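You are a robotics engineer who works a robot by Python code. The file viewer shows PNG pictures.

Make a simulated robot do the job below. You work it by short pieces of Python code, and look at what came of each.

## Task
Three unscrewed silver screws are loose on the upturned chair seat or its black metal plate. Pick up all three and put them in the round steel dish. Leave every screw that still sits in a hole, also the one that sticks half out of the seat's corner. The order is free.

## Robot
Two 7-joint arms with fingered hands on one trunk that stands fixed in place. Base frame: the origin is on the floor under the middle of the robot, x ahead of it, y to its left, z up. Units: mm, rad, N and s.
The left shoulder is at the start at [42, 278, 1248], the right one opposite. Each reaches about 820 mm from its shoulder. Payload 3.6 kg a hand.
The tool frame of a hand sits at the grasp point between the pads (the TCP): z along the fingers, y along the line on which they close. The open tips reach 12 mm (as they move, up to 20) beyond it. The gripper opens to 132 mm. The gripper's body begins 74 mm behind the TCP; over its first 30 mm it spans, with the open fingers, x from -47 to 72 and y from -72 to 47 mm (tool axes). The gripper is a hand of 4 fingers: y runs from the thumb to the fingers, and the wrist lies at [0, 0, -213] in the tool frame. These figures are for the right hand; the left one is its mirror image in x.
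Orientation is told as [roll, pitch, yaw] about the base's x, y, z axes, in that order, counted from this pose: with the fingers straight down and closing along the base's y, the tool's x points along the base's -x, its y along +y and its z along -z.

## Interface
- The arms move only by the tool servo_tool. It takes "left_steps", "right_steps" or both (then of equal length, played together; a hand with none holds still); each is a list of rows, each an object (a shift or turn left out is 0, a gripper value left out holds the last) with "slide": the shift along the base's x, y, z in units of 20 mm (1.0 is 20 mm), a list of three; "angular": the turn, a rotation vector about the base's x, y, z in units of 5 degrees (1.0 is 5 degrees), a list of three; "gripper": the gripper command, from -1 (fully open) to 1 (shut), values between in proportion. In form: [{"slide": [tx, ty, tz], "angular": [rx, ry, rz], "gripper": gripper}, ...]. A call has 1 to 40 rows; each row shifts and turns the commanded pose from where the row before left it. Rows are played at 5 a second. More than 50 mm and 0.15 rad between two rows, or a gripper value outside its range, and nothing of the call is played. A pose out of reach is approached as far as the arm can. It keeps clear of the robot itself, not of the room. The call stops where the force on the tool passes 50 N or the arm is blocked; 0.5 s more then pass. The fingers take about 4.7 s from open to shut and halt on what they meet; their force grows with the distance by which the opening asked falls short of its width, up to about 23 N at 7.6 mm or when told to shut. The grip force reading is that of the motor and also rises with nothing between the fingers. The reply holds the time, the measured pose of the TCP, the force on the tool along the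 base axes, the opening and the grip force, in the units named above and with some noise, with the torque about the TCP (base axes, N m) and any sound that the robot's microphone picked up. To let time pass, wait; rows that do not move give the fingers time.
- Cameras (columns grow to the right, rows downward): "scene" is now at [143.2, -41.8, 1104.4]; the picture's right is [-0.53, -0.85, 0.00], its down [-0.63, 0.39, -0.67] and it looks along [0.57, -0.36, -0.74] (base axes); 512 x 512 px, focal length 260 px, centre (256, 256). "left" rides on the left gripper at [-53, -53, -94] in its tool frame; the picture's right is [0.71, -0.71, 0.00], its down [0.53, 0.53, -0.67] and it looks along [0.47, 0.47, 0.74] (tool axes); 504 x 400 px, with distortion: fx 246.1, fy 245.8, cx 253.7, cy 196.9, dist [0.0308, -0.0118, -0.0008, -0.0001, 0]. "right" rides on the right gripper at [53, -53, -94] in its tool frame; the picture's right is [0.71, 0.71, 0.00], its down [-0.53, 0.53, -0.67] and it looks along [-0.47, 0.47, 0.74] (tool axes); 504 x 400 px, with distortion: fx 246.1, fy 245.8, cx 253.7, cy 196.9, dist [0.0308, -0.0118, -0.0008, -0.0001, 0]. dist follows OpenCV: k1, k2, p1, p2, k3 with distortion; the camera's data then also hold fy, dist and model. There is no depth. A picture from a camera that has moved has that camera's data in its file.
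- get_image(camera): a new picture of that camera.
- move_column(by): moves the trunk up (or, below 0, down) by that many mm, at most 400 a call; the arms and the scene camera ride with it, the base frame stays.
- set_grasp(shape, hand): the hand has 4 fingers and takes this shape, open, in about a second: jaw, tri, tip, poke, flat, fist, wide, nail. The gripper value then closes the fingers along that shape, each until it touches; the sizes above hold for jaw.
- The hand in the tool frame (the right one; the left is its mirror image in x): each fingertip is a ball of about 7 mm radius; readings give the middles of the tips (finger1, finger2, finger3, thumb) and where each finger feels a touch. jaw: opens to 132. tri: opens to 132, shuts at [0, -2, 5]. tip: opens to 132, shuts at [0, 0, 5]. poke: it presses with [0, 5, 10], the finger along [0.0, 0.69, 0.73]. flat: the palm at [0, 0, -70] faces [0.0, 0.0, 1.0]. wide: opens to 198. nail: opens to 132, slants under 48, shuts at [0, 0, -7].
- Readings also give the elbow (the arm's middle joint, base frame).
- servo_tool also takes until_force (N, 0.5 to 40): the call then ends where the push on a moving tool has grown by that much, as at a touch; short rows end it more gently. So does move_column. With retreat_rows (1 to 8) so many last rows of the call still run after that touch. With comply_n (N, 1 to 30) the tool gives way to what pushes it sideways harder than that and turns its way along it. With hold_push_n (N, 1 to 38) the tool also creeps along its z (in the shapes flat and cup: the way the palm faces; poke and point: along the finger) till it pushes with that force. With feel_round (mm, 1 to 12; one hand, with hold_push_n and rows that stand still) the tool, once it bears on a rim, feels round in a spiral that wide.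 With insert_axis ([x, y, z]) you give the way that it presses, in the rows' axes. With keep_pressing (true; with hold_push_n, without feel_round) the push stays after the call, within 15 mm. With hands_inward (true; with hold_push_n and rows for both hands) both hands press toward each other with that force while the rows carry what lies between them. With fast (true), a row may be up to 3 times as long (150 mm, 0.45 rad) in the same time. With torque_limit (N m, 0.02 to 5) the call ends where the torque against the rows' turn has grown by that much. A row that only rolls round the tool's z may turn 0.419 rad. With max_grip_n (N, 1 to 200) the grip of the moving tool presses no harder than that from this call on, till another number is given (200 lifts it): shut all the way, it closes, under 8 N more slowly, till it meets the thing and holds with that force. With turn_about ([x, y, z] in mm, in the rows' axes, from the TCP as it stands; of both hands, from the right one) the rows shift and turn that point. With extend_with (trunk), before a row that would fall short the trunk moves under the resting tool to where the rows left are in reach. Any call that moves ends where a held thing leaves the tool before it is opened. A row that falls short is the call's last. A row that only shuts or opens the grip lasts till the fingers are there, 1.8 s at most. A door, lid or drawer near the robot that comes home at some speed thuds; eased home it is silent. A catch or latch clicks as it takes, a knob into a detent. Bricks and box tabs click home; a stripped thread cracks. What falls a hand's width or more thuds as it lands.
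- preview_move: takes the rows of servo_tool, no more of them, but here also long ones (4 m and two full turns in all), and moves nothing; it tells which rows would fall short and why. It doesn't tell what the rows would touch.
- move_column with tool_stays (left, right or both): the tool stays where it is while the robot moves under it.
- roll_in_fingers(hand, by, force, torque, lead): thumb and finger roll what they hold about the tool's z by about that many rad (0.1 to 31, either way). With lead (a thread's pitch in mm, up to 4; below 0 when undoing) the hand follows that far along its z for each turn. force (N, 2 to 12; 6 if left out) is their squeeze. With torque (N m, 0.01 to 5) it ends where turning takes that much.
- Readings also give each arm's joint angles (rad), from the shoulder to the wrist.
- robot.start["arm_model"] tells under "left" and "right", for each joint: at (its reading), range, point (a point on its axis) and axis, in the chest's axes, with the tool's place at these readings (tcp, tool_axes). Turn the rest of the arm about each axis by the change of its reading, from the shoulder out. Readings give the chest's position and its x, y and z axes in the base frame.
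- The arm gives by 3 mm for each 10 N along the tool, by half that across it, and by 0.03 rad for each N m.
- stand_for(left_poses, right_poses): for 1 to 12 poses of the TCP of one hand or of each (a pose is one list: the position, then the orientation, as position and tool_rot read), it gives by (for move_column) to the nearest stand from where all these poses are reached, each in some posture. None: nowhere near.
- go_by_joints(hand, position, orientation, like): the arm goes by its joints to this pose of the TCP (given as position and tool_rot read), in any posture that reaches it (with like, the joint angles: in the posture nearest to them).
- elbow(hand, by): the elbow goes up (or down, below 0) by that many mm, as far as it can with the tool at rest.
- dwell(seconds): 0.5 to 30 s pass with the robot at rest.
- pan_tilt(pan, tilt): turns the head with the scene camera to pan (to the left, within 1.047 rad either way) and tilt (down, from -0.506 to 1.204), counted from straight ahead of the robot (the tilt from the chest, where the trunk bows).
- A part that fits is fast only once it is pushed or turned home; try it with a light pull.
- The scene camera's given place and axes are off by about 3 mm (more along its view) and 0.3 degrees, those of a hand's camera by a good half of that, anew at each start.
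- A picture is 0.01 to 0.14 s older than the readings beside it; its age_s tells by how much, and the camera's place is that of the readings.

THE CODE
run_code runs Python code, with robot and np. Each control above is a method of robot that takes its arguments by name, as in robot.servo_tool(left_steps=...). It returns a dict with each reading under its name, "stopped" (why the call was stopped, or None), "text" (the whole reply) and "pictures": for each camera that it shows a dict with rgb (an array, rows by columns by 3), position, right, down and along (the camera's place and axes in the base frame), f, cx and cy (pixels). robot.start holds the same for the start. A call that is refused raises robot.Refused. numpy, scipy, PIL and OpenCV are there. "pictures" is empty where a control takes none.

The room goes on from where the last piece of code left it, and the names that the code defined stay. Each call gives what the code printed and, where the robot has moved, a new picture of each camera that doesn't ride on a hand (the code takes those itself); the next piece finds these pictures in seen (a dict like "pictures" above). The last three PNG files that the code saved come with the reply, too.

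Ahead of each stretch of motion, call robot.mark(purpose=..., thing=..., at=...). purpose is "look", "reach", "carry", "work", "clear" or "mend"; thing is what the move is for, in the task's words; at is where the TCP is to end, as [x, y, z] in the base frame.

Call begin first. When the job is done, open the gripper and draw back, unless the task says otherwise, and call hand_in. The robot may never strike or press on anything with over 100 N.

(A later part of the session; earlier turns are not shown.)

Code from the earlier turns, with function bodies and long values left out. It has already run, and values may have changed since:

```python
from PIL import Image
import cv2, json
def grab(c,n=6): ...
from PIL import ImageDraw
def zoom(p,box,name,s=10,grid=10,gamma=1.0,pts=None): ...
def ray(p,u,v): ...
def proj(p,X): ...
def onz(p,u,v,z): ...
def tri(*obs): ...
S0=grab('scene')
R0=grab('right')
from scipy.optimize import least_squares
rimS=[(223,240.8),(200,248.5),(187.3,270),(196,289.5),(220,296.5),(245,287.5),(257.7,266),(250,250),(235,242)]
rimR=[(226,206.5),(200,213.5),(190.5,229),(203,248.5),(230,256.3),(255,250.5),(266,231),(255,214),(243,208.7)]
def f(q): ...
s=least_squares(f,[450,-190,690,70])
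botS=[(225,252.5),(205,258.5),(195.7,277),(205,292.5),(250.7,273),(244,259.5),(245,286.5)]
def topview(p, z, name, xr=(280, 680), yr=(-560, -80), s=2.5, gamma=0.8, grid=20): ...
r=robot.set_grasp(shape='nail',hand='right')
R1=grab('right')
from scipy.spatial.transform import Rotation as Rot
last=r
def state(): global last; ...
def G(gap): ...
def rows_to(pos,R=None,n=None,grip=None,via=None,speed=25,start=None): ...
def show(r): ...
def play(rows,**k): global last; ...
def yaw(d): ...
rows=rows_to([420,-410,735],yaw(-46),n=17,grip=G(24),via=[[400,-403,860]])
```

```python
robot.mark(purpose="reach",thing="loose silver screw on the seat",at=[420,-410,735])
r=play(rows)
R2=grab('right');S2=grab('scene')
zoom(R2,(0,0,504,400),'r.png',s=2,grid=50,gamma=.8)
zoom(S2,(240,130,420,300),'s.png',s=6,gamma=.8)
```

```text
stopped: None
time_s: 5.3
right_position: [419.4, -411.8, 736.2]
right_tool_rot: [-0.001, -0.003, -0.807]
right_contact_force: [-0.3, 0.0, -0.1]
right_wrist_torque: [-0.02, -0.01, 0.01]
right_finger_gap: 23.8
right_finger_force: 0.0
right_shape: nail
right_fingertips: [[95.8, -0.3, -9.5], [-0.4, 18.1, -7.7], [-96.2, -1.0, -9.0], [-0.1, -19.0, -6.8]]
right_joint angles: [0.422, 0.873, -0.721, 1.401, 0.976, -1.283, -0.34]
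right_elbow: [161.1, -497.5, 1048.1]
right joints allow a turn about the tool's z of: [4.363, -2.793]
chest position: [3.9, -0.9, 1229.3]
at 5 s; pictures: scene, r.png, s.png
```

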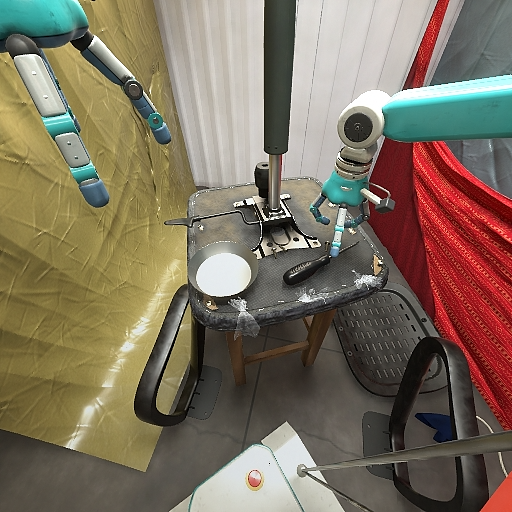

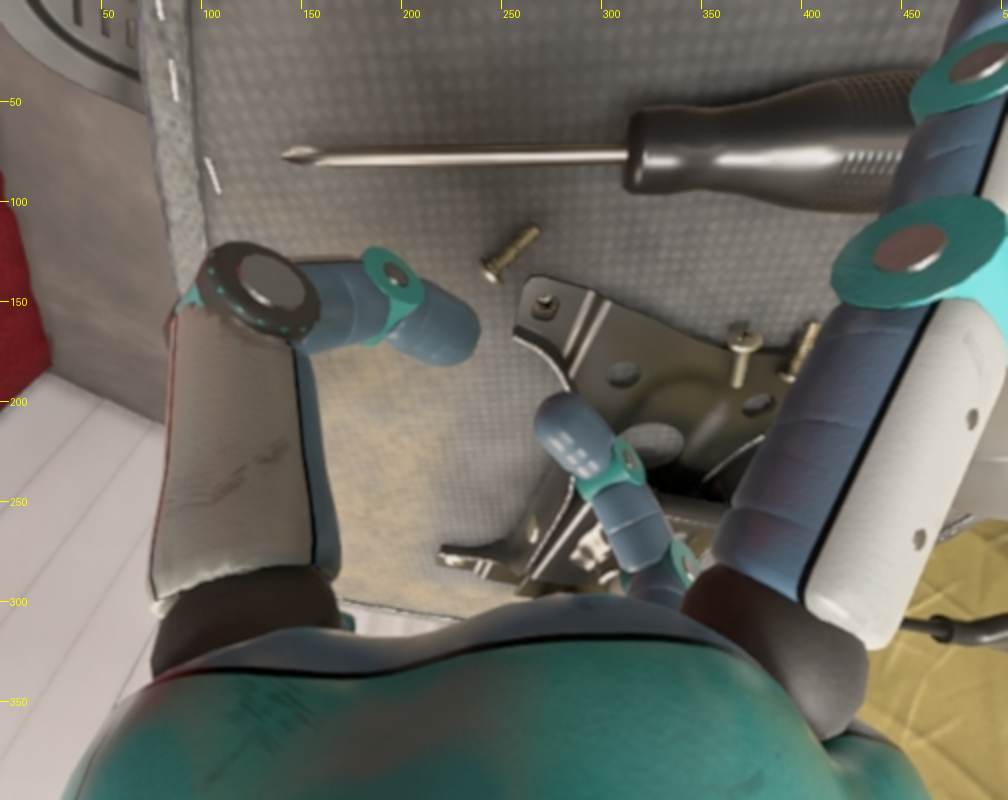

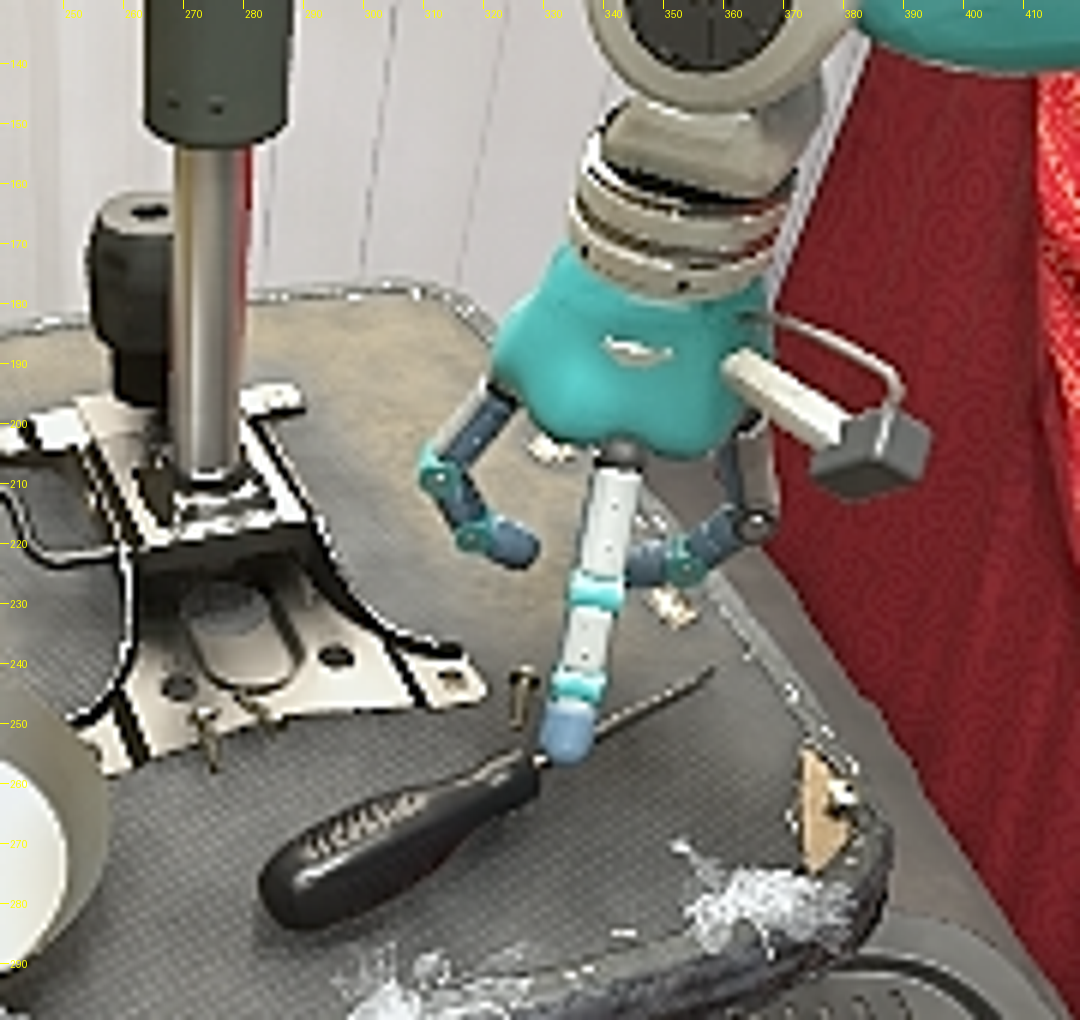

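```python
print({k:v for k,v in R2.items() if k!='rgb'})
zoom(R2,(225,100,325,200),'r.png',s=10,gamma=.8)
zoom(R2,(290,140,430,260),'r2.png',s=8,gamma=.6)
topview(R2,664,'t.png',xr=(340,560),yr=(-500,-260),s=5,grid=10,gamma=.7)
```

```text
{'position': array([ 344. , -409.6,  829.8]), 'right': array([ 0.023,  1.   , -0.003]), 'down': array([ 0.743, -0.015,  0.669]), 'along': array([ 0.669, -0.018, -0.743]), 'f': 246.1, 'cx': 253.7, 'cy': 196.9, 'fy': 245.8, 'dist': array([ 0.031, -0.012, -0.001, -0.   ,  0.   ]), 'model': 'radial', 'age_s': 0.049}
at 5 s; pictures: r.png, r2.png, t.png
```

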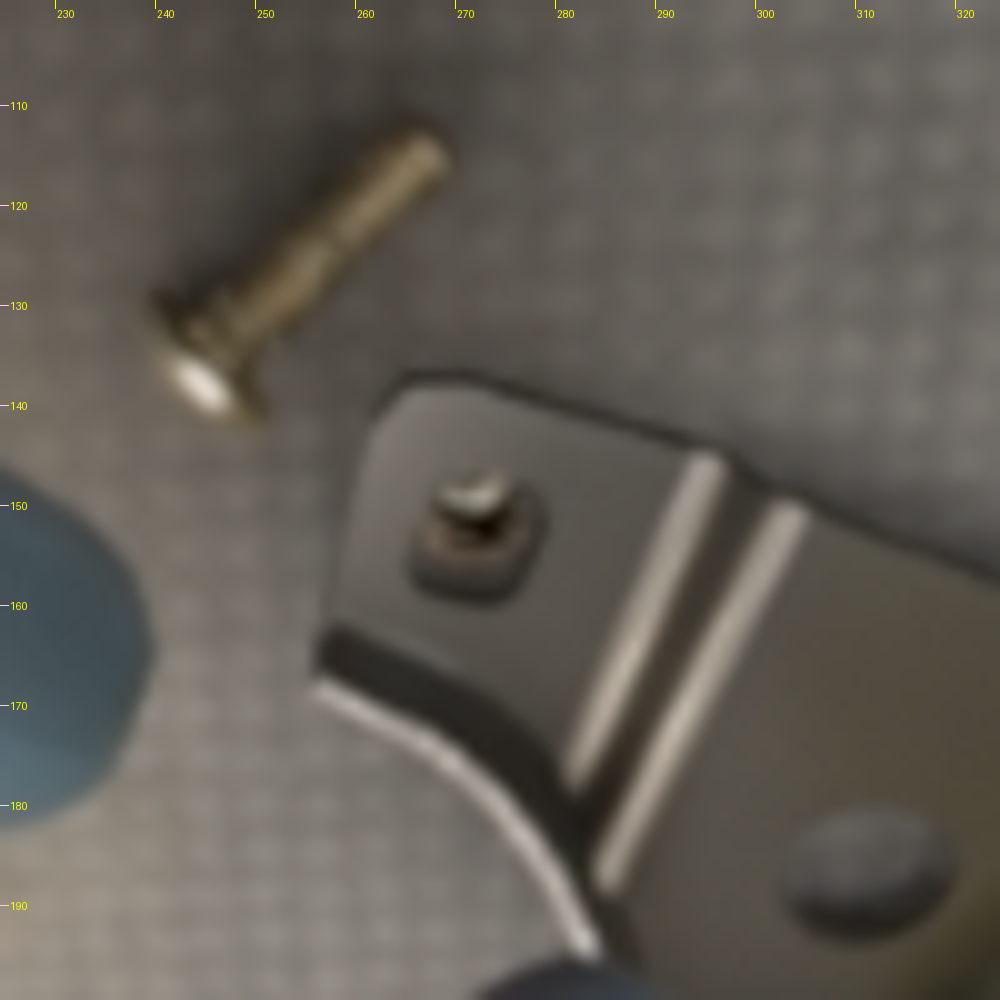

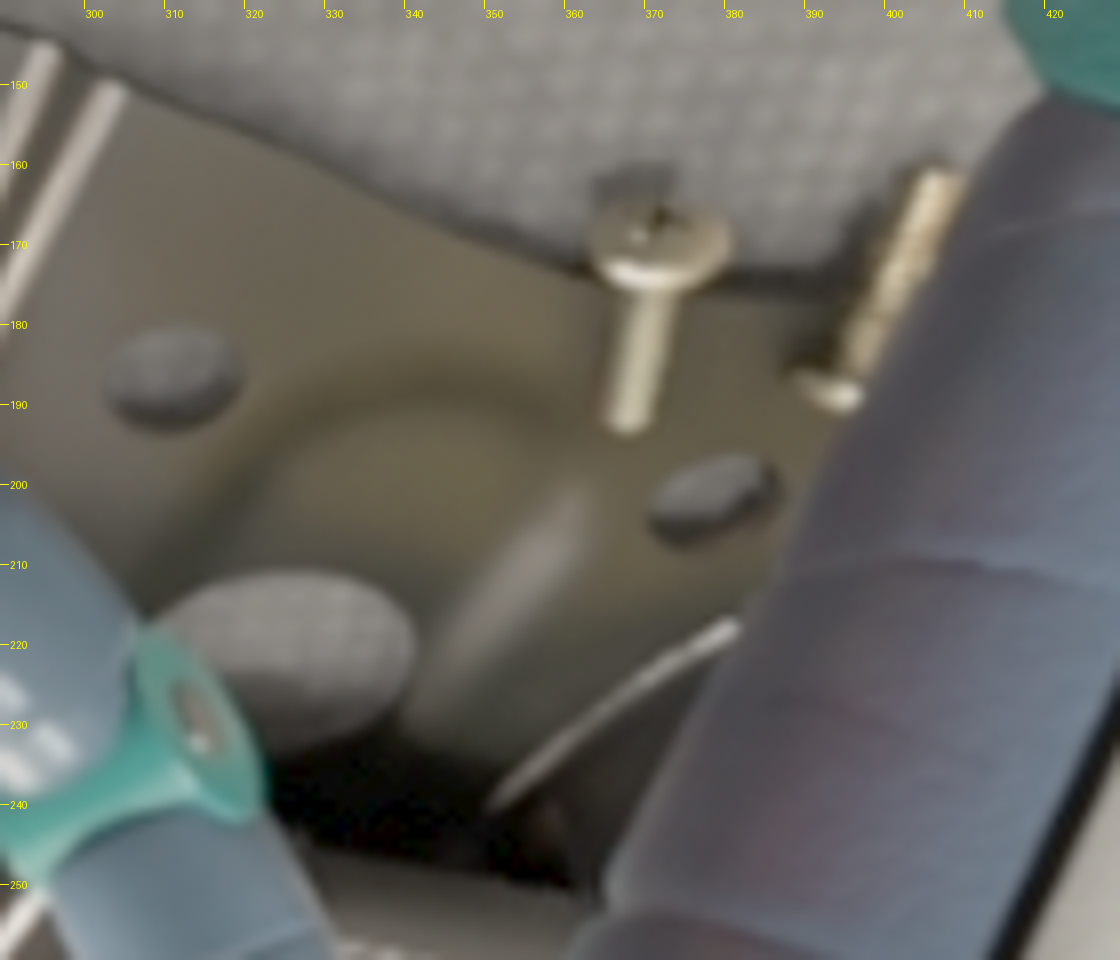

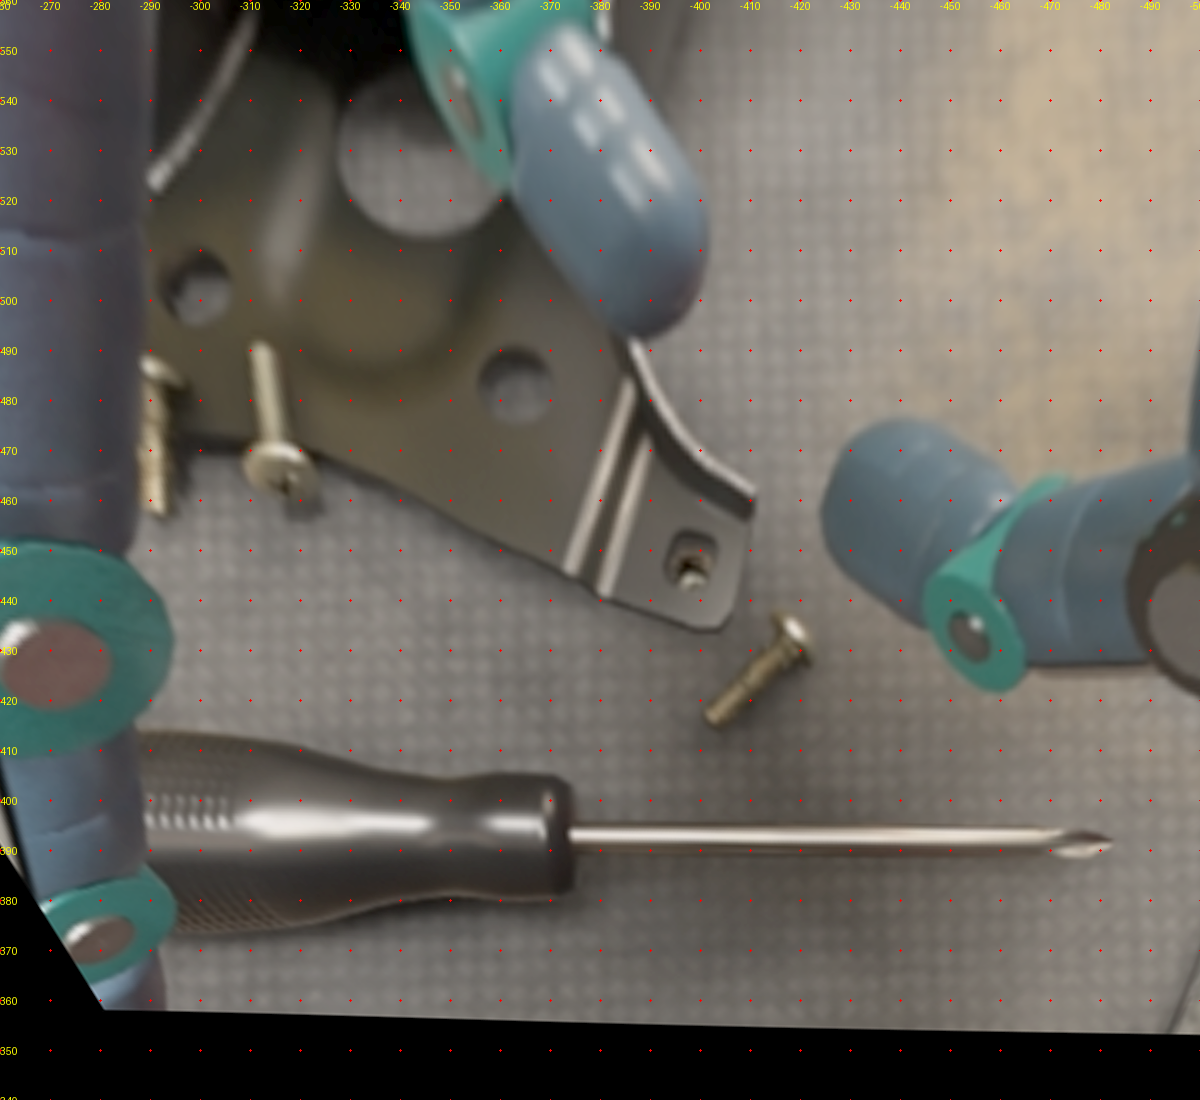

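```python
T3={'A head':((273.3,248.7),(175.2,193.3),(394,187.5)),'A tip':((275.2,258),(185,185.3),(407,161.5)),
'B head':((285,250.2),(169.3,179.5),(372,170.5)),'B tip':((278.8,245.3),(164,188),(367.7,193)),
'C tip':((325.8,251),(139.3,126.8),(267.7,114.5)),'hole1':((269.3,244.2),(167.8,195.5),(378.7,202)),'hole2':((295.5,239),(140.3,169),(311.3,187)),
'shaft':((328.5,256.5),(162,130.5),(313,77.5))}
for k,(a,b,c) in T3.items(): print(k,'all',tri((S0,*a),(R0,*b),(R2,*c)),'RR',tri((R0,*b),(R2,*c)),'SR2',tri((S0,*a),(R2,*c)))
print('C head',tri((S0,327,242.7),(R2,245,135.5)))
print('driver tip',tri((S0,358.5,240.7),(R2,140,77.5)))
print('ear hole',tri((S0,314.7,243),(R2,272,153.5)))
print('ear wall end',tri((S0,316,236.3),(R2,256.5,168.3)))
print('handle end',tri((S0,282.5,278.5),(R0,222,177)))
p,Rr=state()
M=np.diag([-1,1,-1.])
def tool2base(v,p=None,R=None):
    if p is None: p,R=state()
    return p+R.apply(M@np.array(v,float))
pts=[proj(R2,tool2base(t)) for t in last['right_fingertips']]+[proj(R2,p)]
print(pts)
zoom(R2,(150,100,350,280),'r.png',s=6,pts=pts,gamma=.8)
pts=[proj(S2,tool2base(t)) for t in last['right_fingertips']]+[proj(S2,p)]
zoom(S2,(295,180,385,265),'s.png',s=12,pts=pts,gamma=.8)
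```

```text
A head all (array([ 477.9, -296.6,  671.1]), [2.4, 1.7, 0.8]) RR (array([ 479.8, -296.1,  670.8]), [0.5, 0.5]) SR2 (array([ 477.4, -296.7,  670.3]), [1.6, 1.6])
A tip all (array([ 459.2, -290.1,  660.8]), [2.5, 2.0, 1.2]) RR (array([ 456.1, -293.1,  666.9]), [0.0, 0.0]) SR2 (array([ 458.4, -289.3,  660.6]), [1.7, 1.7])
B head all (array([ 461.9, -318.9,  667.9]), [2.3, 1.4, 1.2]) RR (array([ 460.3, -320.3,  671.8]), [0.1, 0.1]) SR2 (array([ 461.3, -318.5,  667.7]), [1.7, 1.7])
B tip all (array([ 483.4, -315.9,  668.9]), [3.7, 1.5, 2.2]) RR (array([ 484.9, -316.1,  670.1]), [0.4, 0.4]) SR2 (array([ 482.9, -315.8,  668.4]), [3.0, 3.0])
C tip all (array([ 414.9, -402. ,  661.1]), [3.0, 0.6, 2.6]) RR (array([ 421.6, -401.6,  652.3]), [0.0, 0.0]) SR2 (array([ 415.1, -402.5,  660.4]), [2.8, 2.8])
hole1 all (array([ 499.2, -300.5,  665. ]), [1.9, 0.5, 1.4]) RR (array([ 499.7, -300.7,  665.8]), [0.5, 0.5]) SR2 (array([ 499. , -300.4,  664.8]), [1.6, 1.6])
hole2 all (array([ 479.7, -363.9,  665.5]), [1.7, 0.5, 1.4]) RR (array([ 479.4, -364.2,  667.2]), [0.5, 0.5]) SR2 (array([ 479.5, -363.6,  665.5]), [1.5, 1.5])
shaft all (array([ 385.3, -377.9,  681.5]), [1.9, 1.5, 2.7]) RR (array([ 391.3, -375.8,  670.4]), [0.3, 0.3]) SR2 (array([ 385.9, -378.6,  681.6]), [2.2, 2.2])
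C head (array([ 429.1, -418.6,  666.3]), [1.6, 1.6])
driver tip (array([ 387.6, -477.7,  675.3]), [0.4, 0.4])
ear hole (array([ 448.2, -398.1,  660.3]), [1.8, 1.8])
ear wall end (array([ 458.8, -410.5,  666.8]), [0.9, 0.9])
handle end (array([ 392.6, -262.2,  673. ]), [0.0, 0.0])
[array([504.075,   7.44 ]), array([278.46 , 213.355]), array([146.018, 274.23 ]), array([221.91 , 169.009]), array([253.379, 183.313])]
at 5 s; pictures: r.png, s.png
```

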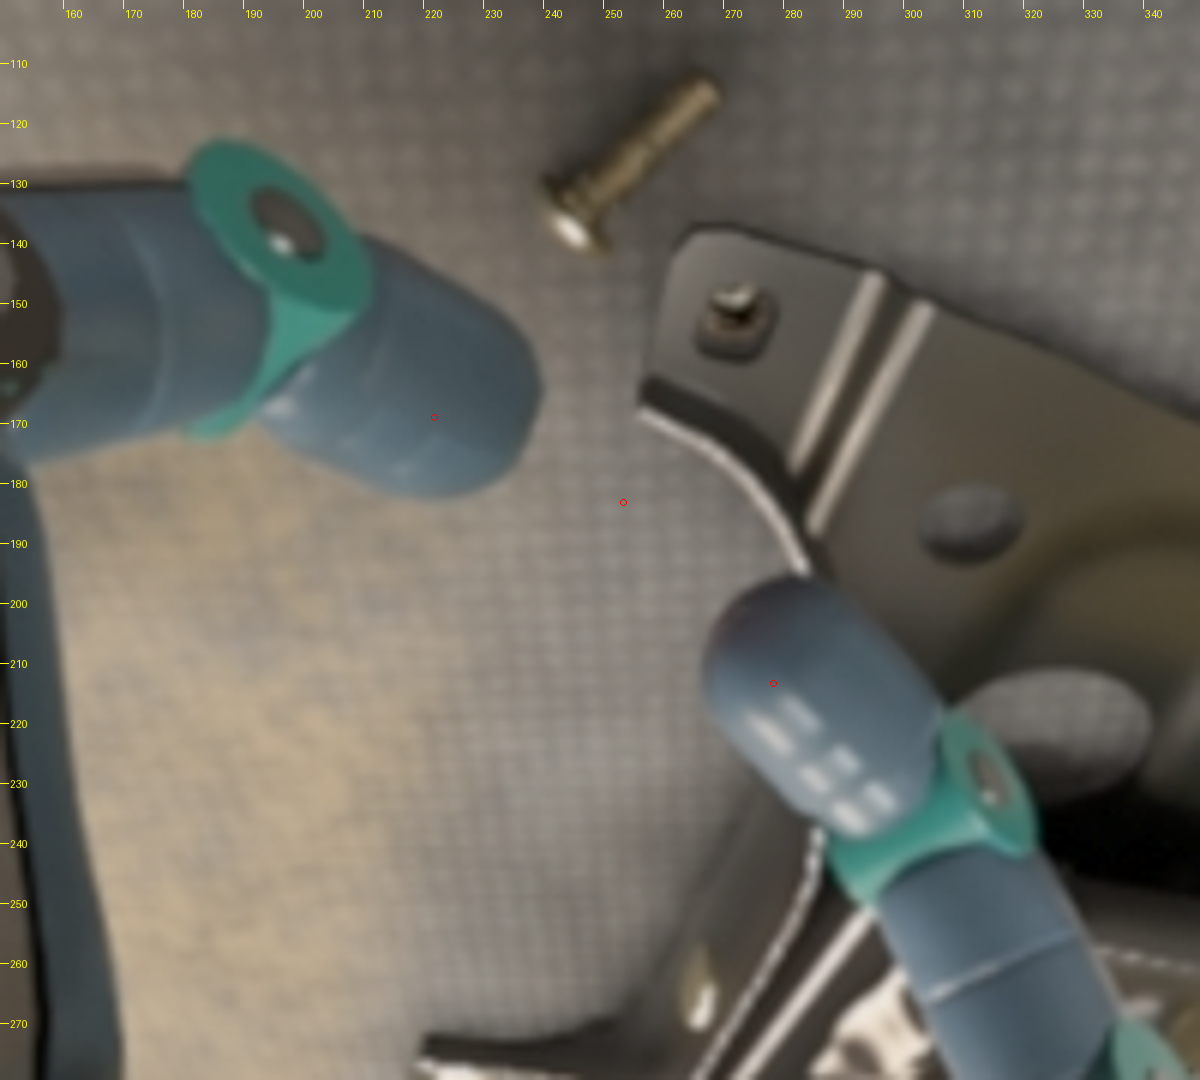

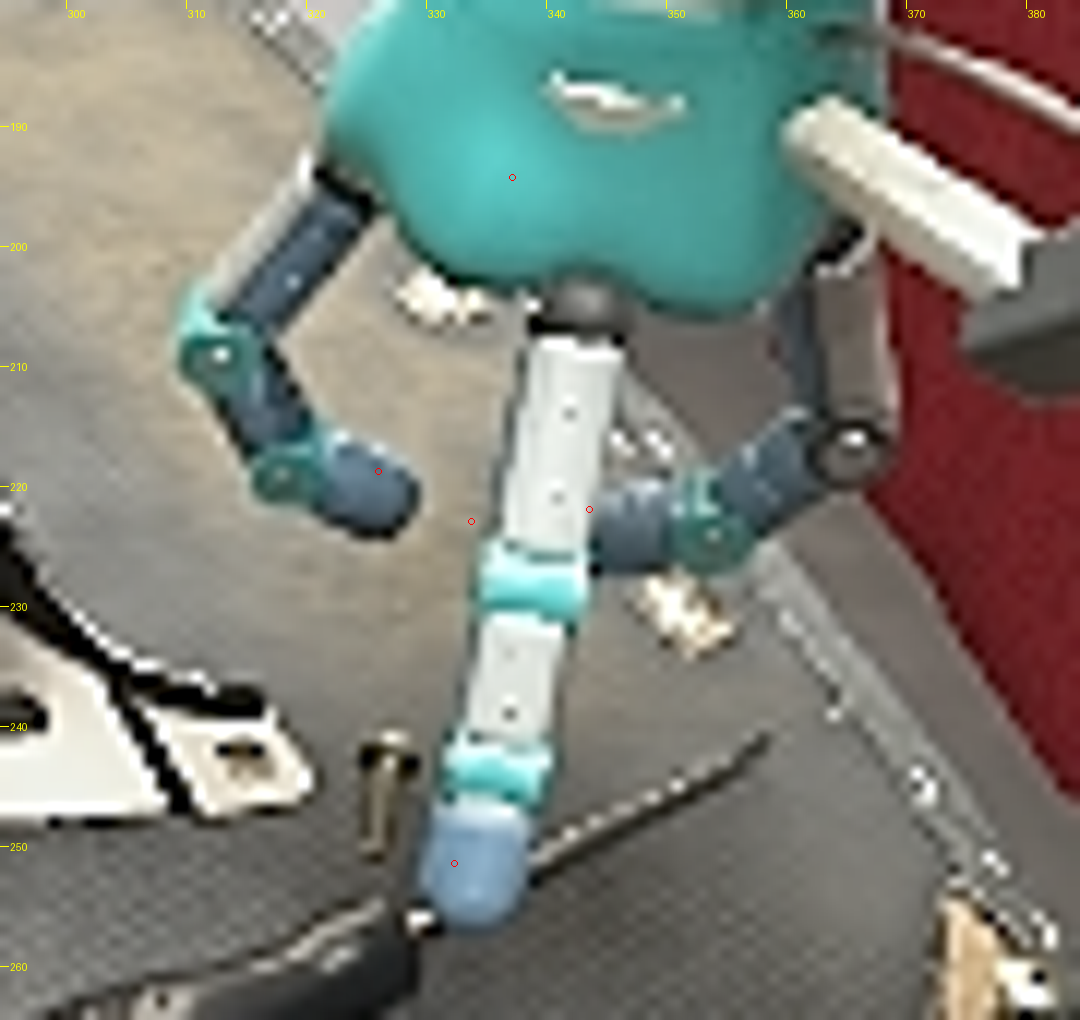

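```python
def adj(p,dp,dr):
    q=dict(p);B=np.array([p['right'],p['down'],p['along']]).T
    B2=B@Rot.from_rotvec(dr).as_matrix()
    q['position']=p['position']+B@dp;q['right'],q['down'],q['along']=B2.T;return q
obs={k:{'S':a,'R0':b,'R2':c} for k,(a,b,c) in T3.items() if k in('A head','B head','hole1','hole2','A tip','B tip')}
obs['C head']={'S':(327,242.7),'R2':(245,135.5)}
obs['C tip']={'S':(325.8,250.5),'R0':(138.5,126.8),'R2':(267.7,114.5)}
obs['dtip']={'S':(358.5,240.7),'R2':(140,77.5)}
obs['earhole']={'S':(314.7,243),'R2':(272,153.5)}
obs['earwall']={'S':(316,236.3),'R2':(256.5,168.3)}
obs['side1']={'S':(351.5,231),'R0':(56.5,81)};obs['side2']={'S':(331.5,204),'R0':(5,120)}
obs['f2']={'S':(326.3,220.7),'R2':(279.5,210.5)};obs['f1']={'S':(334.2,252.7)}
cams={'S':S0,'R0':R0,'R2':R2}
known={'f1':tool2base([95.5,0,-9]),'f2':tool2base([0,18.7,-7.2])}
keys=list(obs)
X0=[known[k] if k in known else tri(*[(cams[c],*uv) for c,uv in obs[k].items()])[0] for k in keys]
def camset(q):
    return {'S':adj(S0,q[0:3],q[3:6]),'R0':adj(R0,q[6:9]+q[12:15],q[9:12]+q[15:18]),'R2':adj(R2,q[6:9]+q[18:21],q[9:12]+q[21:24])}
sig=np.r_[2,2,4,[.004]*3,1.2,1.2,2,[.0025]*3,[.4]*3,[.0015]*3,[.4]*3,[.0015]*3]
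def res(q):
    C=camset(q);o=list(q[:24]/sig)
    for i,k in enumerate(keys):
        X=q[24+3*i:27+3*i]
        for c,uv in obs[k].items(): o+=list((proj(C[c],X)-uv)/(0.5 if c!='R2' else (2.5 if k=='f2' else 1.0)))
        if k in known:o+=list((X-known[k])/0.8)
    return o
s=least_squares(res,np.r_[np.zeros(24),np.ravel(X0)],x_scale=np.r_[sig,np.ones(3*len(keys))])
qq=s.x;print(qq[:12],s.cost)
for i,k in enumerate(keys):print(k,qq[24+3*i:27+3*i].round(1))
def cS(p):return adj(p,qq[0:3],qq[3:6])
def cR(p):return adj(p,qq[6:9],qq[9:12])
p,Rr=state()
def on_toolplane(cam,u,v,axis,off):
    o,d=ray(cam,u,v);o=M@Rr.inv().apply(o-p);d=M@Rr.inv().apply(d);return (o+d*(off-o[axis])/d[axis]).round(1)
for uv in [(318,219),(312.5,209),(353.8,224),(365.5,216.5)]:print(uv,on_toolplane(cS(S2),*uv,0,9))
for uv in [(197.5,137),(136,140),(314.7,229.5),(344,283)]:print(uv,on_toolplane(cR(R2),*uv,0,9))
for uv in [(455,124),(488,31)]:print(uv,on_toolplane(cR(R2),*uv,1,-9))
```

```text
[-1.322 -1.617  0.708  0.003 -0.001  0.003  0.263  0.373  0.561 -0.
  0.    -0.002] 10.714593937939398
A head [ 479.7 -296.   671.2]
A tip [ 460.4 -289.6  661.6]
B head [ 463.4 -318.4  668.4]
B tip [ 485.5 -315.4  669.2]
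hole1 [ 500.9 -299.8  665.1]
hole2 [ 481.4 -363.3  665.7]
C head [ 430.9 -418.2  667.3]
C tip [ 417.  -401.9  662.2]
dtip [ 388.1 -475.8  678.3]
earhole [ 450.2 -397.8  661. ]
earwall [ 460.6 -410.3  667.2]
side1 [ 434.1 -505.6  660.1]
side2 [ 542.1 -538.3  661.8]
f2 [ 432.8 -398.6  743. ]
f1 [ 353.  -343.3  745.1]
(318, 219) [  9.   37.4 -14.1]
(312.5, 209) [  9.   52.6 -37.6]
(353.8, 224) [  9.  -35.6 -15.5]
(365.5, 216.5) [  9.  -52.  -38.4]
(197.5, 137) [  9.  -36.4 -14.6]
(136, 140) [  9.  -51.4 -36. ]
(314.7, 229.5) [  9.   33.6 -14.9]
(344, 283) [  9.   48.8 -36.8]
(455, 124) [ 65.3  -9.  -47.6]
(488, 31) [ 82.7  -9.  -27.9]
at 5 s; pictures: none, as the robot has not moved
```

```python
def chain(pts,rs,step=1.5):
    o=[]
    for a,b,ra,rb in zip(pts[:-1],pts[1:],rs[:-1],rs[1:]):
        a=np.array(a,float);b=np.array(b,float);n=int(np.linalg.norm(b-a)/step)+2
        for t in np.linspace(0,1,n):o.append(np.r_[a+(b-a)*t,ra+(rb-ra)*t])
    return np.array(o)
def hand_model(gap,shape='nail'):
    h=gap/2+7;H={}
    for nm,sg in(('f2',1),('th',-1)):
        if shape=='nail':H[nm]=chain([(0,sg*h,-7.2),(0,sg*(h+17),-14.8),(0,sg*(h*.7+37.7),-37),(0,sg*35,-80)],[7.5,8.5,10,10])
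        else:H[nm]=chain([(0,sg*h,5),(0,sg*(h+11),-11),(0,sg*(h*.7+24),-36),(0,sg*35,-80)],[7.5,8.5,10,10])
    for nm,sg in(('f1',1),('f3',-1)):
        H[nm]=chain([(sg*95.5,0,-9),(sg*82.7,0,-27),(sg*65.3,0,-47.6),(sg*35,0,-80)],[7.5,8.5,10,10])
    return H
def place(H,p,R):
    return {k:np.c_[np.array(p)+R.apply(v[:,:3]@M),v[:,3]] for k,v in H.items()}
def clr(a,b): return float((np.linalg.norm(a[:,None,:3]-b[None,:,:3],axis=2)-a[:,None,3]-b[None,:,3]).min())
c2=cR(R2)
for uv in [(313,77.5),(318,54),(318,97),(350,52),(350,95),(400,44),(400,103),(440,36),(440,106)]:print(uv,onz(c2,*uv,677.5).round(1))
print(onz(cS(S0),282.5,278.5,677.5))
OB={'shaft':chain([(388,-476,678),(389,-378,677.5)],[3,3]),
    'handle':chain([(389,-371,677.5),(389,-350,677.5),(389.5,-310,677.5),(390,-282,677.5)],[12,11.5,17,17])}
Ch=onz(c2,245,135.5,666.5);Ct=onz(c2,267.7,114.5,663.2);print(Ch,Ct,np.linalg.norm(Ch-Ct))
ax=(Ct-Ch)/np.linalg.norm(Ct-Ch);print(np.degrees(np.arctan2(-ax[1],-ax[0])))
gp=Ch+ax*9;print('grip point',gp)
nrm=np.array([ax[1],-ax[0],0]);
for uv in [(258,160),(261.5,144),(263.5,140),(266,138),(271,138),(294,144)]:
    e=onz(c2,*uv,663);print(uv,e.round(1),'along',((e-Ch)@ax).round(1),'lat',((e-Ch)@nrm).round(1))
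for ps in(-46,-40,-35,-30,-25,-20):
  for off in(0,3,5):
    R=yaw(ps);pp=np.r_[gp[:2],661.5]-off*R.apply([0,1,0]);Hh=place(hand_model(20),pp,R)
    print(ps,off,{(k,o):round(clr(Hh[k],OB[o]),1) for k in('th','f1') for o in OB})
```

```text
(313, 77.5) [ 389.9 -376.9  677.5]
(318, 54) [ 378.1 -375.9  677.5]
(318, 97) [ 401.  -372.3  677.5]
(350, 52) [ 377.6 -358.9  677.5]
(350, 95) [ 400.3 -353.3  677.5]
(400, 44) [ 374.7 -333.6  677.5]
(400, 103) [ 406.  -321.8  677.5]
(440, 36) [ 371.7 -314.5  677.5]
(440, 106) [ 408.5 -296.8  677.5]
[ 394.319 -260.232  677.5  ]
[ 431.363 -418.274  666.5  ] [ 417.408 -401.897  663.2  ] 21.768092679581464
-49.5638087034645
grip point [ 425.593 -411.503  665.136]
(258, 160) [ 455. -409.  663.] along -7.6 lat 23.7
(261.5, 144) [ 440.6 -406.2  663. ] along 3.7 lat 14.7
(263.5, 140) [ 437.2 -404.7  663. ] along 7.0 lat 13.1
(266, 138) [ 435.6 -402.8  663. ] along 9.4 lat 13.1
(271, 138) [ 435.7 -399.1  663. ] along 12.2 lat 15.5
(294, 144) [ 441.1 -381.5  663. ] along 22.0 lat 30.9
-46 0 {('th', 'shaft'): -1.2, ('th', 'handle'): 38.9, ('f1', 'shaft'): 20.3, ('f1', 'handle'): 3.4}
-46 3 {('th', 'shaft'): -3.1, ('th', 'handle'): 39.9, ('f1', 'shaft'): 20.2, ('f1', 'handle'): 5.1}
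-46 5 {('th', 'shaft'): -4.3, ('th', 'handle'): 40.7, ('f1', 'shaft'): 20.2, ('f1', 'handle'): 6.2}
-40 0 {('th', 'shaft'): 1.4, ('th', 'handle'): 40.5, ('f1', 'shaft'): 20.2, ('f1', 'handle'): 7.8}
-40 3 {('th', 'shaft'): -0.3, ('th', 'handle'): 41.8, ('f1', 'shaft'): 20.5, ('f1', 'handle'): 9.3}
-40 5 {('th', 'shaft'): -1.4, ('th', 'handle'): 42.7, ('f1', 'shaft'): 20.9, ('f1', 'handle'): 10.3}
-35 0 {('th', 'shaft'): 3.9, ('th', 'handle'): 41.8, ('f1', 'shaft'): 21.0, ('f1', 'handle'): 10.9}
-35 3 {('th', 'shaft'): 2.3, ('th', 'handle'): 43.3, ('f1', 'shaft'): 21.7, ('f1', 'handle'): 12.2}
-35 5 {('th', 'shaft'): 1.3, ('th', 'handle'): 44.4, ('f1', 'shaft'): 22.4, ('f1', 'handle'): 13.1}
-30 0 {('th', 'shaft'): 6.6, ('th', 'handle'): 43.1, ('f1', 'shaft'): 22.6, ('f1', 'handle'): 13.7}
-30 3 {('th', 'shaft'): 5.2, ('th', 'handle'): 44.8, ('f1', 'shaft'): 23.7, ('f1', 'handle'): 15.2}
-30 5 {('th', 'shaft'): 4.3, ('th', 'handle'): 45.9, ('f1', 'shaft'): 24.4, ('f1', 'handle'): 16.4}
-25 0 {('th', 'shaft'): 9.5, ('th', 'handle'): 44.3, ('f1', 'shaft'): 24.7, ('f1', 'handle'): 17.0}
-25 3 {('th', 'shaft'): 8.3, ('th', 'handle'): 46.1, ('f1', 'shaft'): 25.6, ('f1', 'handle'): 18.8}
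-25 5 {('th', 'shaft'): 7.5, ('th', 'handle'): 47.4, ('f1', 'shaft'): 26.3, ('f1', 'handle'): 20.0}
-20 0 {('th', 'shaft'): 12.6, ('th', 'handle'): 45.4, ('f1', 'shaft'): 26.4, ('f1', 'handle'): 20.7}
-20 3 {('th', 'shaft'): 11.6, ('th', 'handle'): 47.4, ('f1', 'shaft'): 27.1, ('f1', 'handle'): 22.6}
-20 5 {('th', 'shaft'): 11.0, ('th', 'handle'): 48.8, ('f1', 'shaft'): 27.6, ('f1', 'handle'): 23.9}
at 5 s; pictures: none, as the robot has not moved
```

```python
Rg=yaw(-32); tgt=np.r_[gp[:2],680]-3.0*Rg.apply([0,1,0]);print(tgt)
robot.mark(purpose="reach",thing="loose silver screw on the seat",at=[float(tgt[0]),float(tgt[1]),663])
r=play(rows_to(tgt,Rg,n=6,grip=G(20)))
R3=grab('right');c3=cR(R3)
zoom(R3,(170,100,350,260),'r.png',s=6,gamma=.7,pts=[proj(c3,Ch),proj(c3,Ct),proj(c3,np.r_[state()[0][:2],665])])
zoom(R3,(0,0,504,400),'r2.png',s=2,grid=50,gamma=.8)
```

```text
[ 424.003 -414.047  680.   ]
stopped: None
time_s: 7.1
right_position: [423.8, -412.3, 681.0]
right_tool_rot: [0.002, -0.001, -0.555]
right_contact_force: [0.0, 0.1, 0.3]
right_wrist_torque: [-0.01, 0.02, 0.0]
right_finger_gap: 19.5
right_finger_force: 0.1
right_shape: nail
right_fingertips: [[95.8, -0.3, -9.5], [0.0, 15.1, -7.2], [-96.2, -1.0, -9.0], [-0.5, -16.5, -6.5]]
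right_joint angles: [0.456, 0.771, -0.798, 1.161, 0.977, -1.134, -0.684]
right_elbow: [173.7, -474.1, 1031.8]
right joints allow a turn about the tool's z of: [4.712, -2.443]
chest position: [3.9, -0.8, 1229.3]
at 7 s; pictures: scene, r.png, r2.png
```

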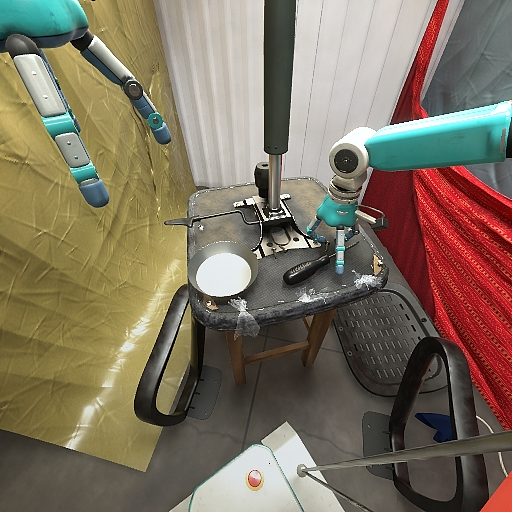

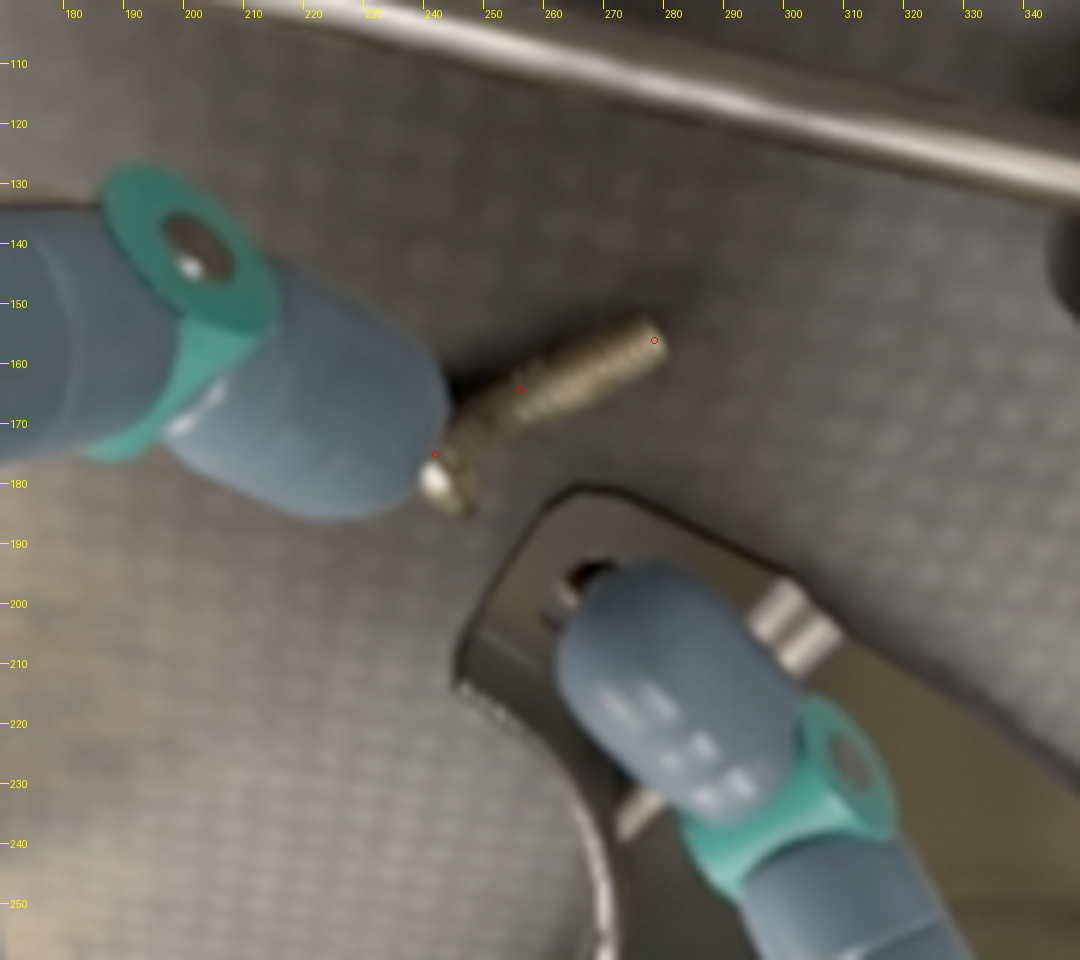

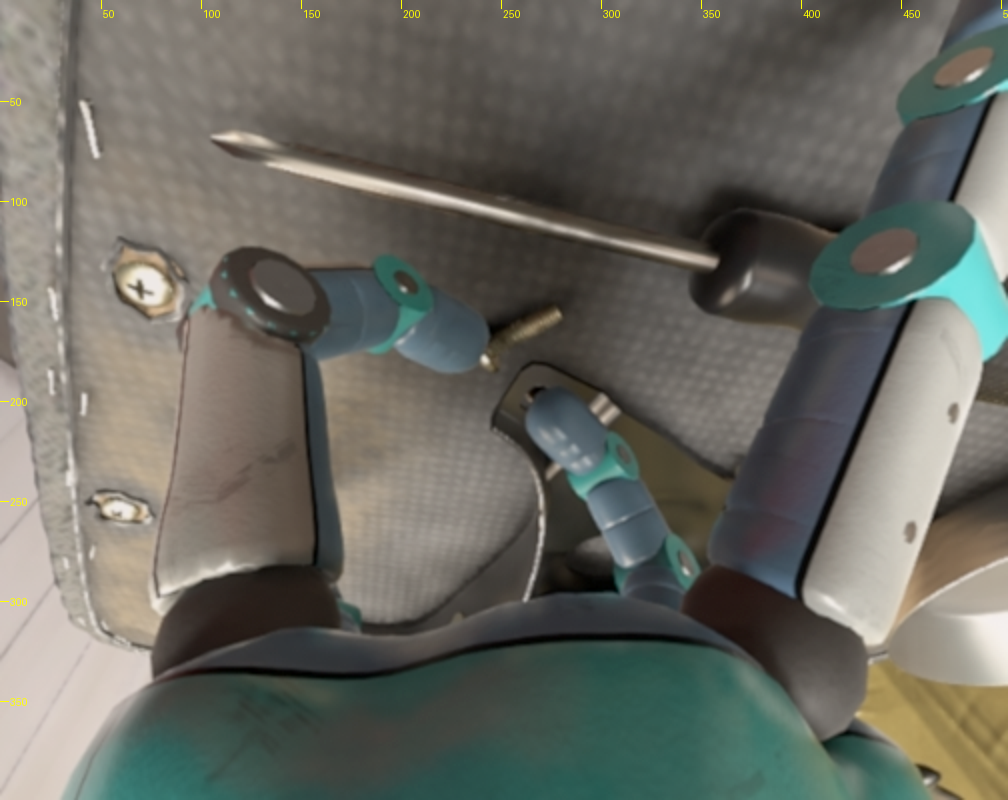

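```python
print('tip',tri((c2,267.7,114.5),(c3,279,155.5)),'dtip',tri((c2,140,77.5),(c3,104.5,69.5)),'earwall',tri((c2,256.3,168.3),(c3,245.3,213.5)),'side1',tri((cR(R0),56.5,81),(c3,72,140)))
p,_=state()
d=np.r_[tgt[:2],667]-p
rows=rows_to(np.r_[tgt[:2],667],None,n=3)+[{'slide':[0,0,-1.0/20]} for _ in range(10)]
r=play(rows,until_force=2.5)
R4=grab('right');c4=cR(R4)
zoom(R4,(170,100,350,260),'r.png',s=6,gamma=.7,pts=[proj(c4,Ch),proj(c4,Ct)])
```

```text
tip (array([ 417.5, -401.7,  662.4]), [0.2, 0.2]) dtip (array([ 386.7, -473.5,  682.7]), [0.5, 0.5]) earwall (array([ 461.5, -410.4,  665. ]), [0.2, 0.2]) side1 (array([ 435.1, -506. ,  658.6]), [0.1, 0.1])
stopped: stopped in row 12 (right hand): the force on the tool changed by as much as was asked; the commanded pose now lies on the row's line, as far along as the tool got
time_s: 10.0
right_position: [424.2, -415.4, 661.0]
right_tool_rot: [0.004, -0.001, -0.557]
right_contact_force: [0.0, 1.4, 1.4]
right_wrist_torque: [0.02, -0.02, -0.02]
right_finger_gap: 20.0
right_finger_force: 0.0
right_shape: nail
right_fingertips: [[95.8, -0.3, -9.5], [0.9, 17.4, -6.6], [-96.2, -1.0, -9.0], [-0.1, -16.9, -6.8]]
right_touch: [-, [-4.1, 15.8, -1.2], -, -]
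right_joint angles: [0.461, 0.73, -0.805, 1.066, 0.977, -1.086, -0.731]
right_elbow: [173.2, -460.7, 1019.7]
right joints allow a turn about the tool's z of: [4.712, -2.269]
chest position: [3.7, -0.7, 1229.3]
stopped in row 12 (right hand): the force on the tool changed by as much as was asked; the commanded pose now lies on the row's line, as far along as the tool got
at 10 s; pictures: scene, r.png
```

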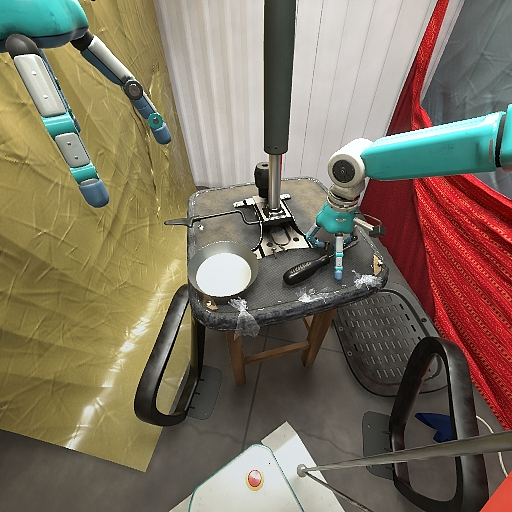

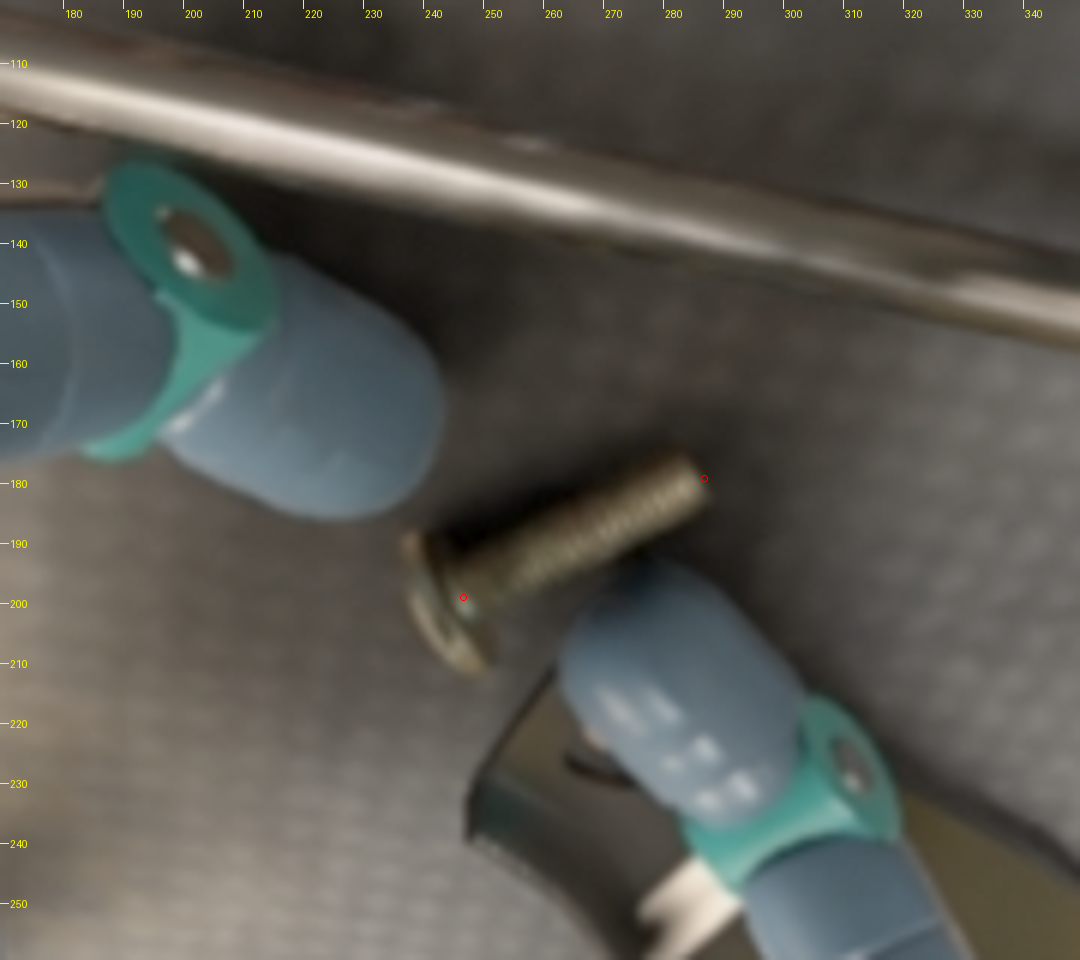

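```python
r=play([{'gripper':1.0}]+[{} for _ in range(3)],max_grip_n=5,hold_push_n=3)
R5=grab('right');c5=cR(R5)
zoom(R5,(170,100,350,260),'r.png',s=6,gamma=.7)
```

```text
stopped: None
time_s: 12.3
right_position: [424.0, -415.6, 660.7]
right_tool_rot: [0.004, -0.003, -0.557]
right_contact_force: [-0.4, -0.2, 4.3]
right_mean force: [-0.67, 0.05, 3.97]
right_wrist_torque: [0.0, 0.02, 0.02]
right_finger_gap: 0.0
right_finger_force: 4.9
right_shape: nail
right_fingertips: [[90.9, 0.8, -3.9], [0.5, 7.6, -5.9], [-91.2, -0.1, -4.0], [-0.5, -6.7, -7.0]]
right_touch: [[90.7, 0.6, 0.6], [0.1, 2.1, -5.7], [-90.4, -0.3, 2.1], [-1.0, -1.8, -5.1]]
right_joint angles: [0.461, 0.728, -0.805, 1.065, 0.976, -1.086, -0.73]
right_elbow: [173.2, -460.7, 1019.7]
right joints allow a turn about the tool's z of: [4.712, -2.269]
chest position: [3.6, -0.6, 1229.3]
at 12 s; pictures: scene, r.png
```

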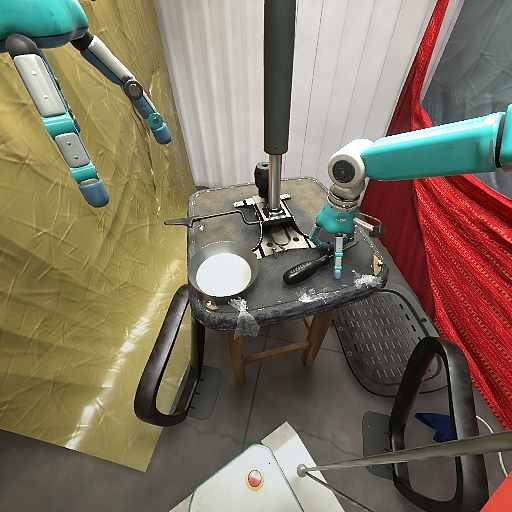

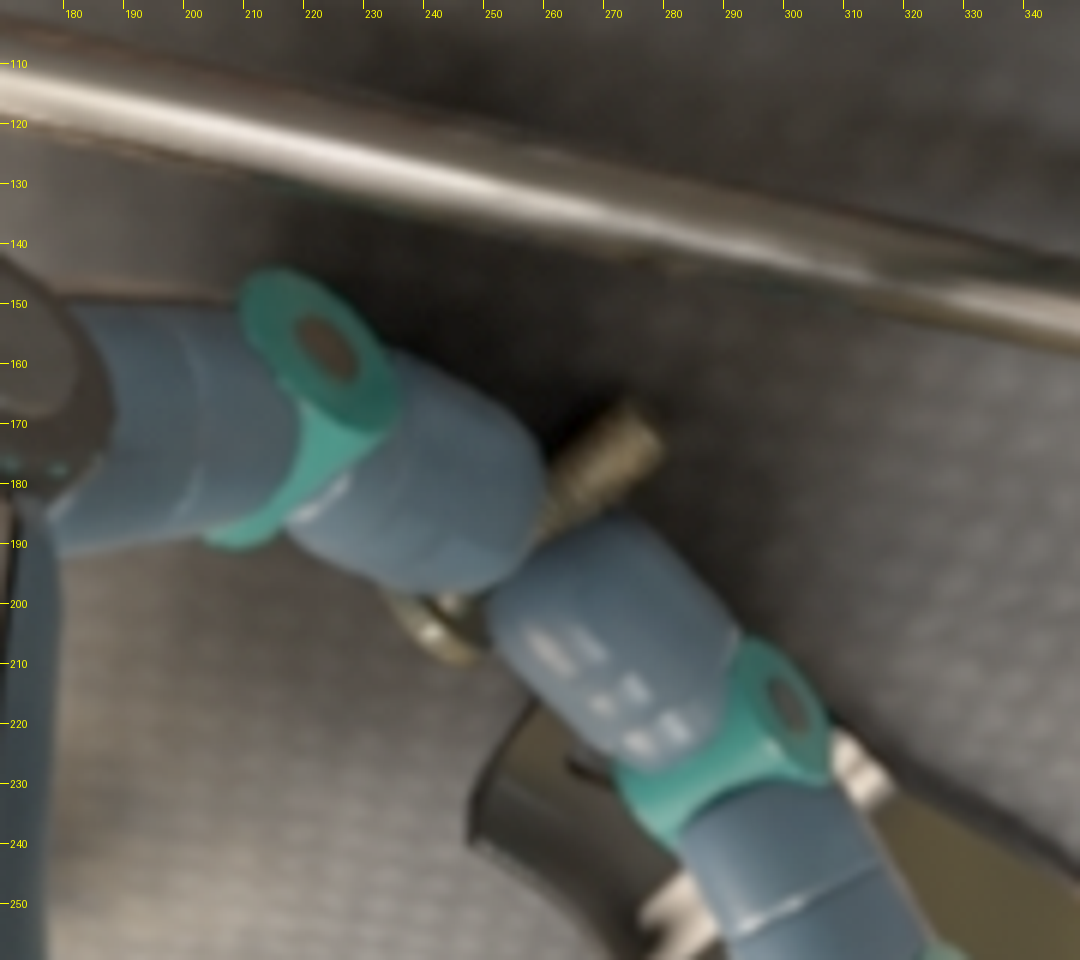

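```python
robot.mark(purpose="carry",thing="first silver screw to the steel dish",at=[424,-415,735])
r=play([{'slide':[0,0,.4]}]*3+[{'slide':[0,0,.8]},{'slide':[0,0,1.0]},{'slide':[0,0,.6]}])
R6=grab('right');c6=cR(R6);S6=grab('scene')
zoom(R6,(0,0,504,400),'r.png',s=2,grid=50,gamma=.7)
zoom(S6,(240,170,400,300),'s.png',s=7,gamma=.8)
```

```text
stopped: None
time_s: 14.1
right_position: [423.8, -414.7, 733.1]
right_tool_rot: [0.003, 0.006, -0.555]
right_contact_force: [0.2, -0.3, -0.2]
right_wrist_torque: [-0.02, 0.0, 0.04]
right_finger_gap: 0.0
right_finger_force: 4.6
right_shape: nail
right_fingertips: [[87.0, -0.3, -0.9], [0.5, 7.6, -5.9], [-85.7, 0.3, -1.3], [-0.5, -6.7, -7.0]]
right_touch: [-, [0.0, 3.2, -5.3], -, [-0.3, -1.9, -5.1]]
right_joint angles: [0.449, 0.88, -0.754, 1.361, 1.012, -1.255, -0.611]
right_elbow: [165.9, -499.1, 1053.4]
right joints allow a turn about the tool's z of: [4.712, -2.443]
chest position: [4.0, -0.8, 1229.3]
at 14 s; pictures: scene, r.png, s.png
```

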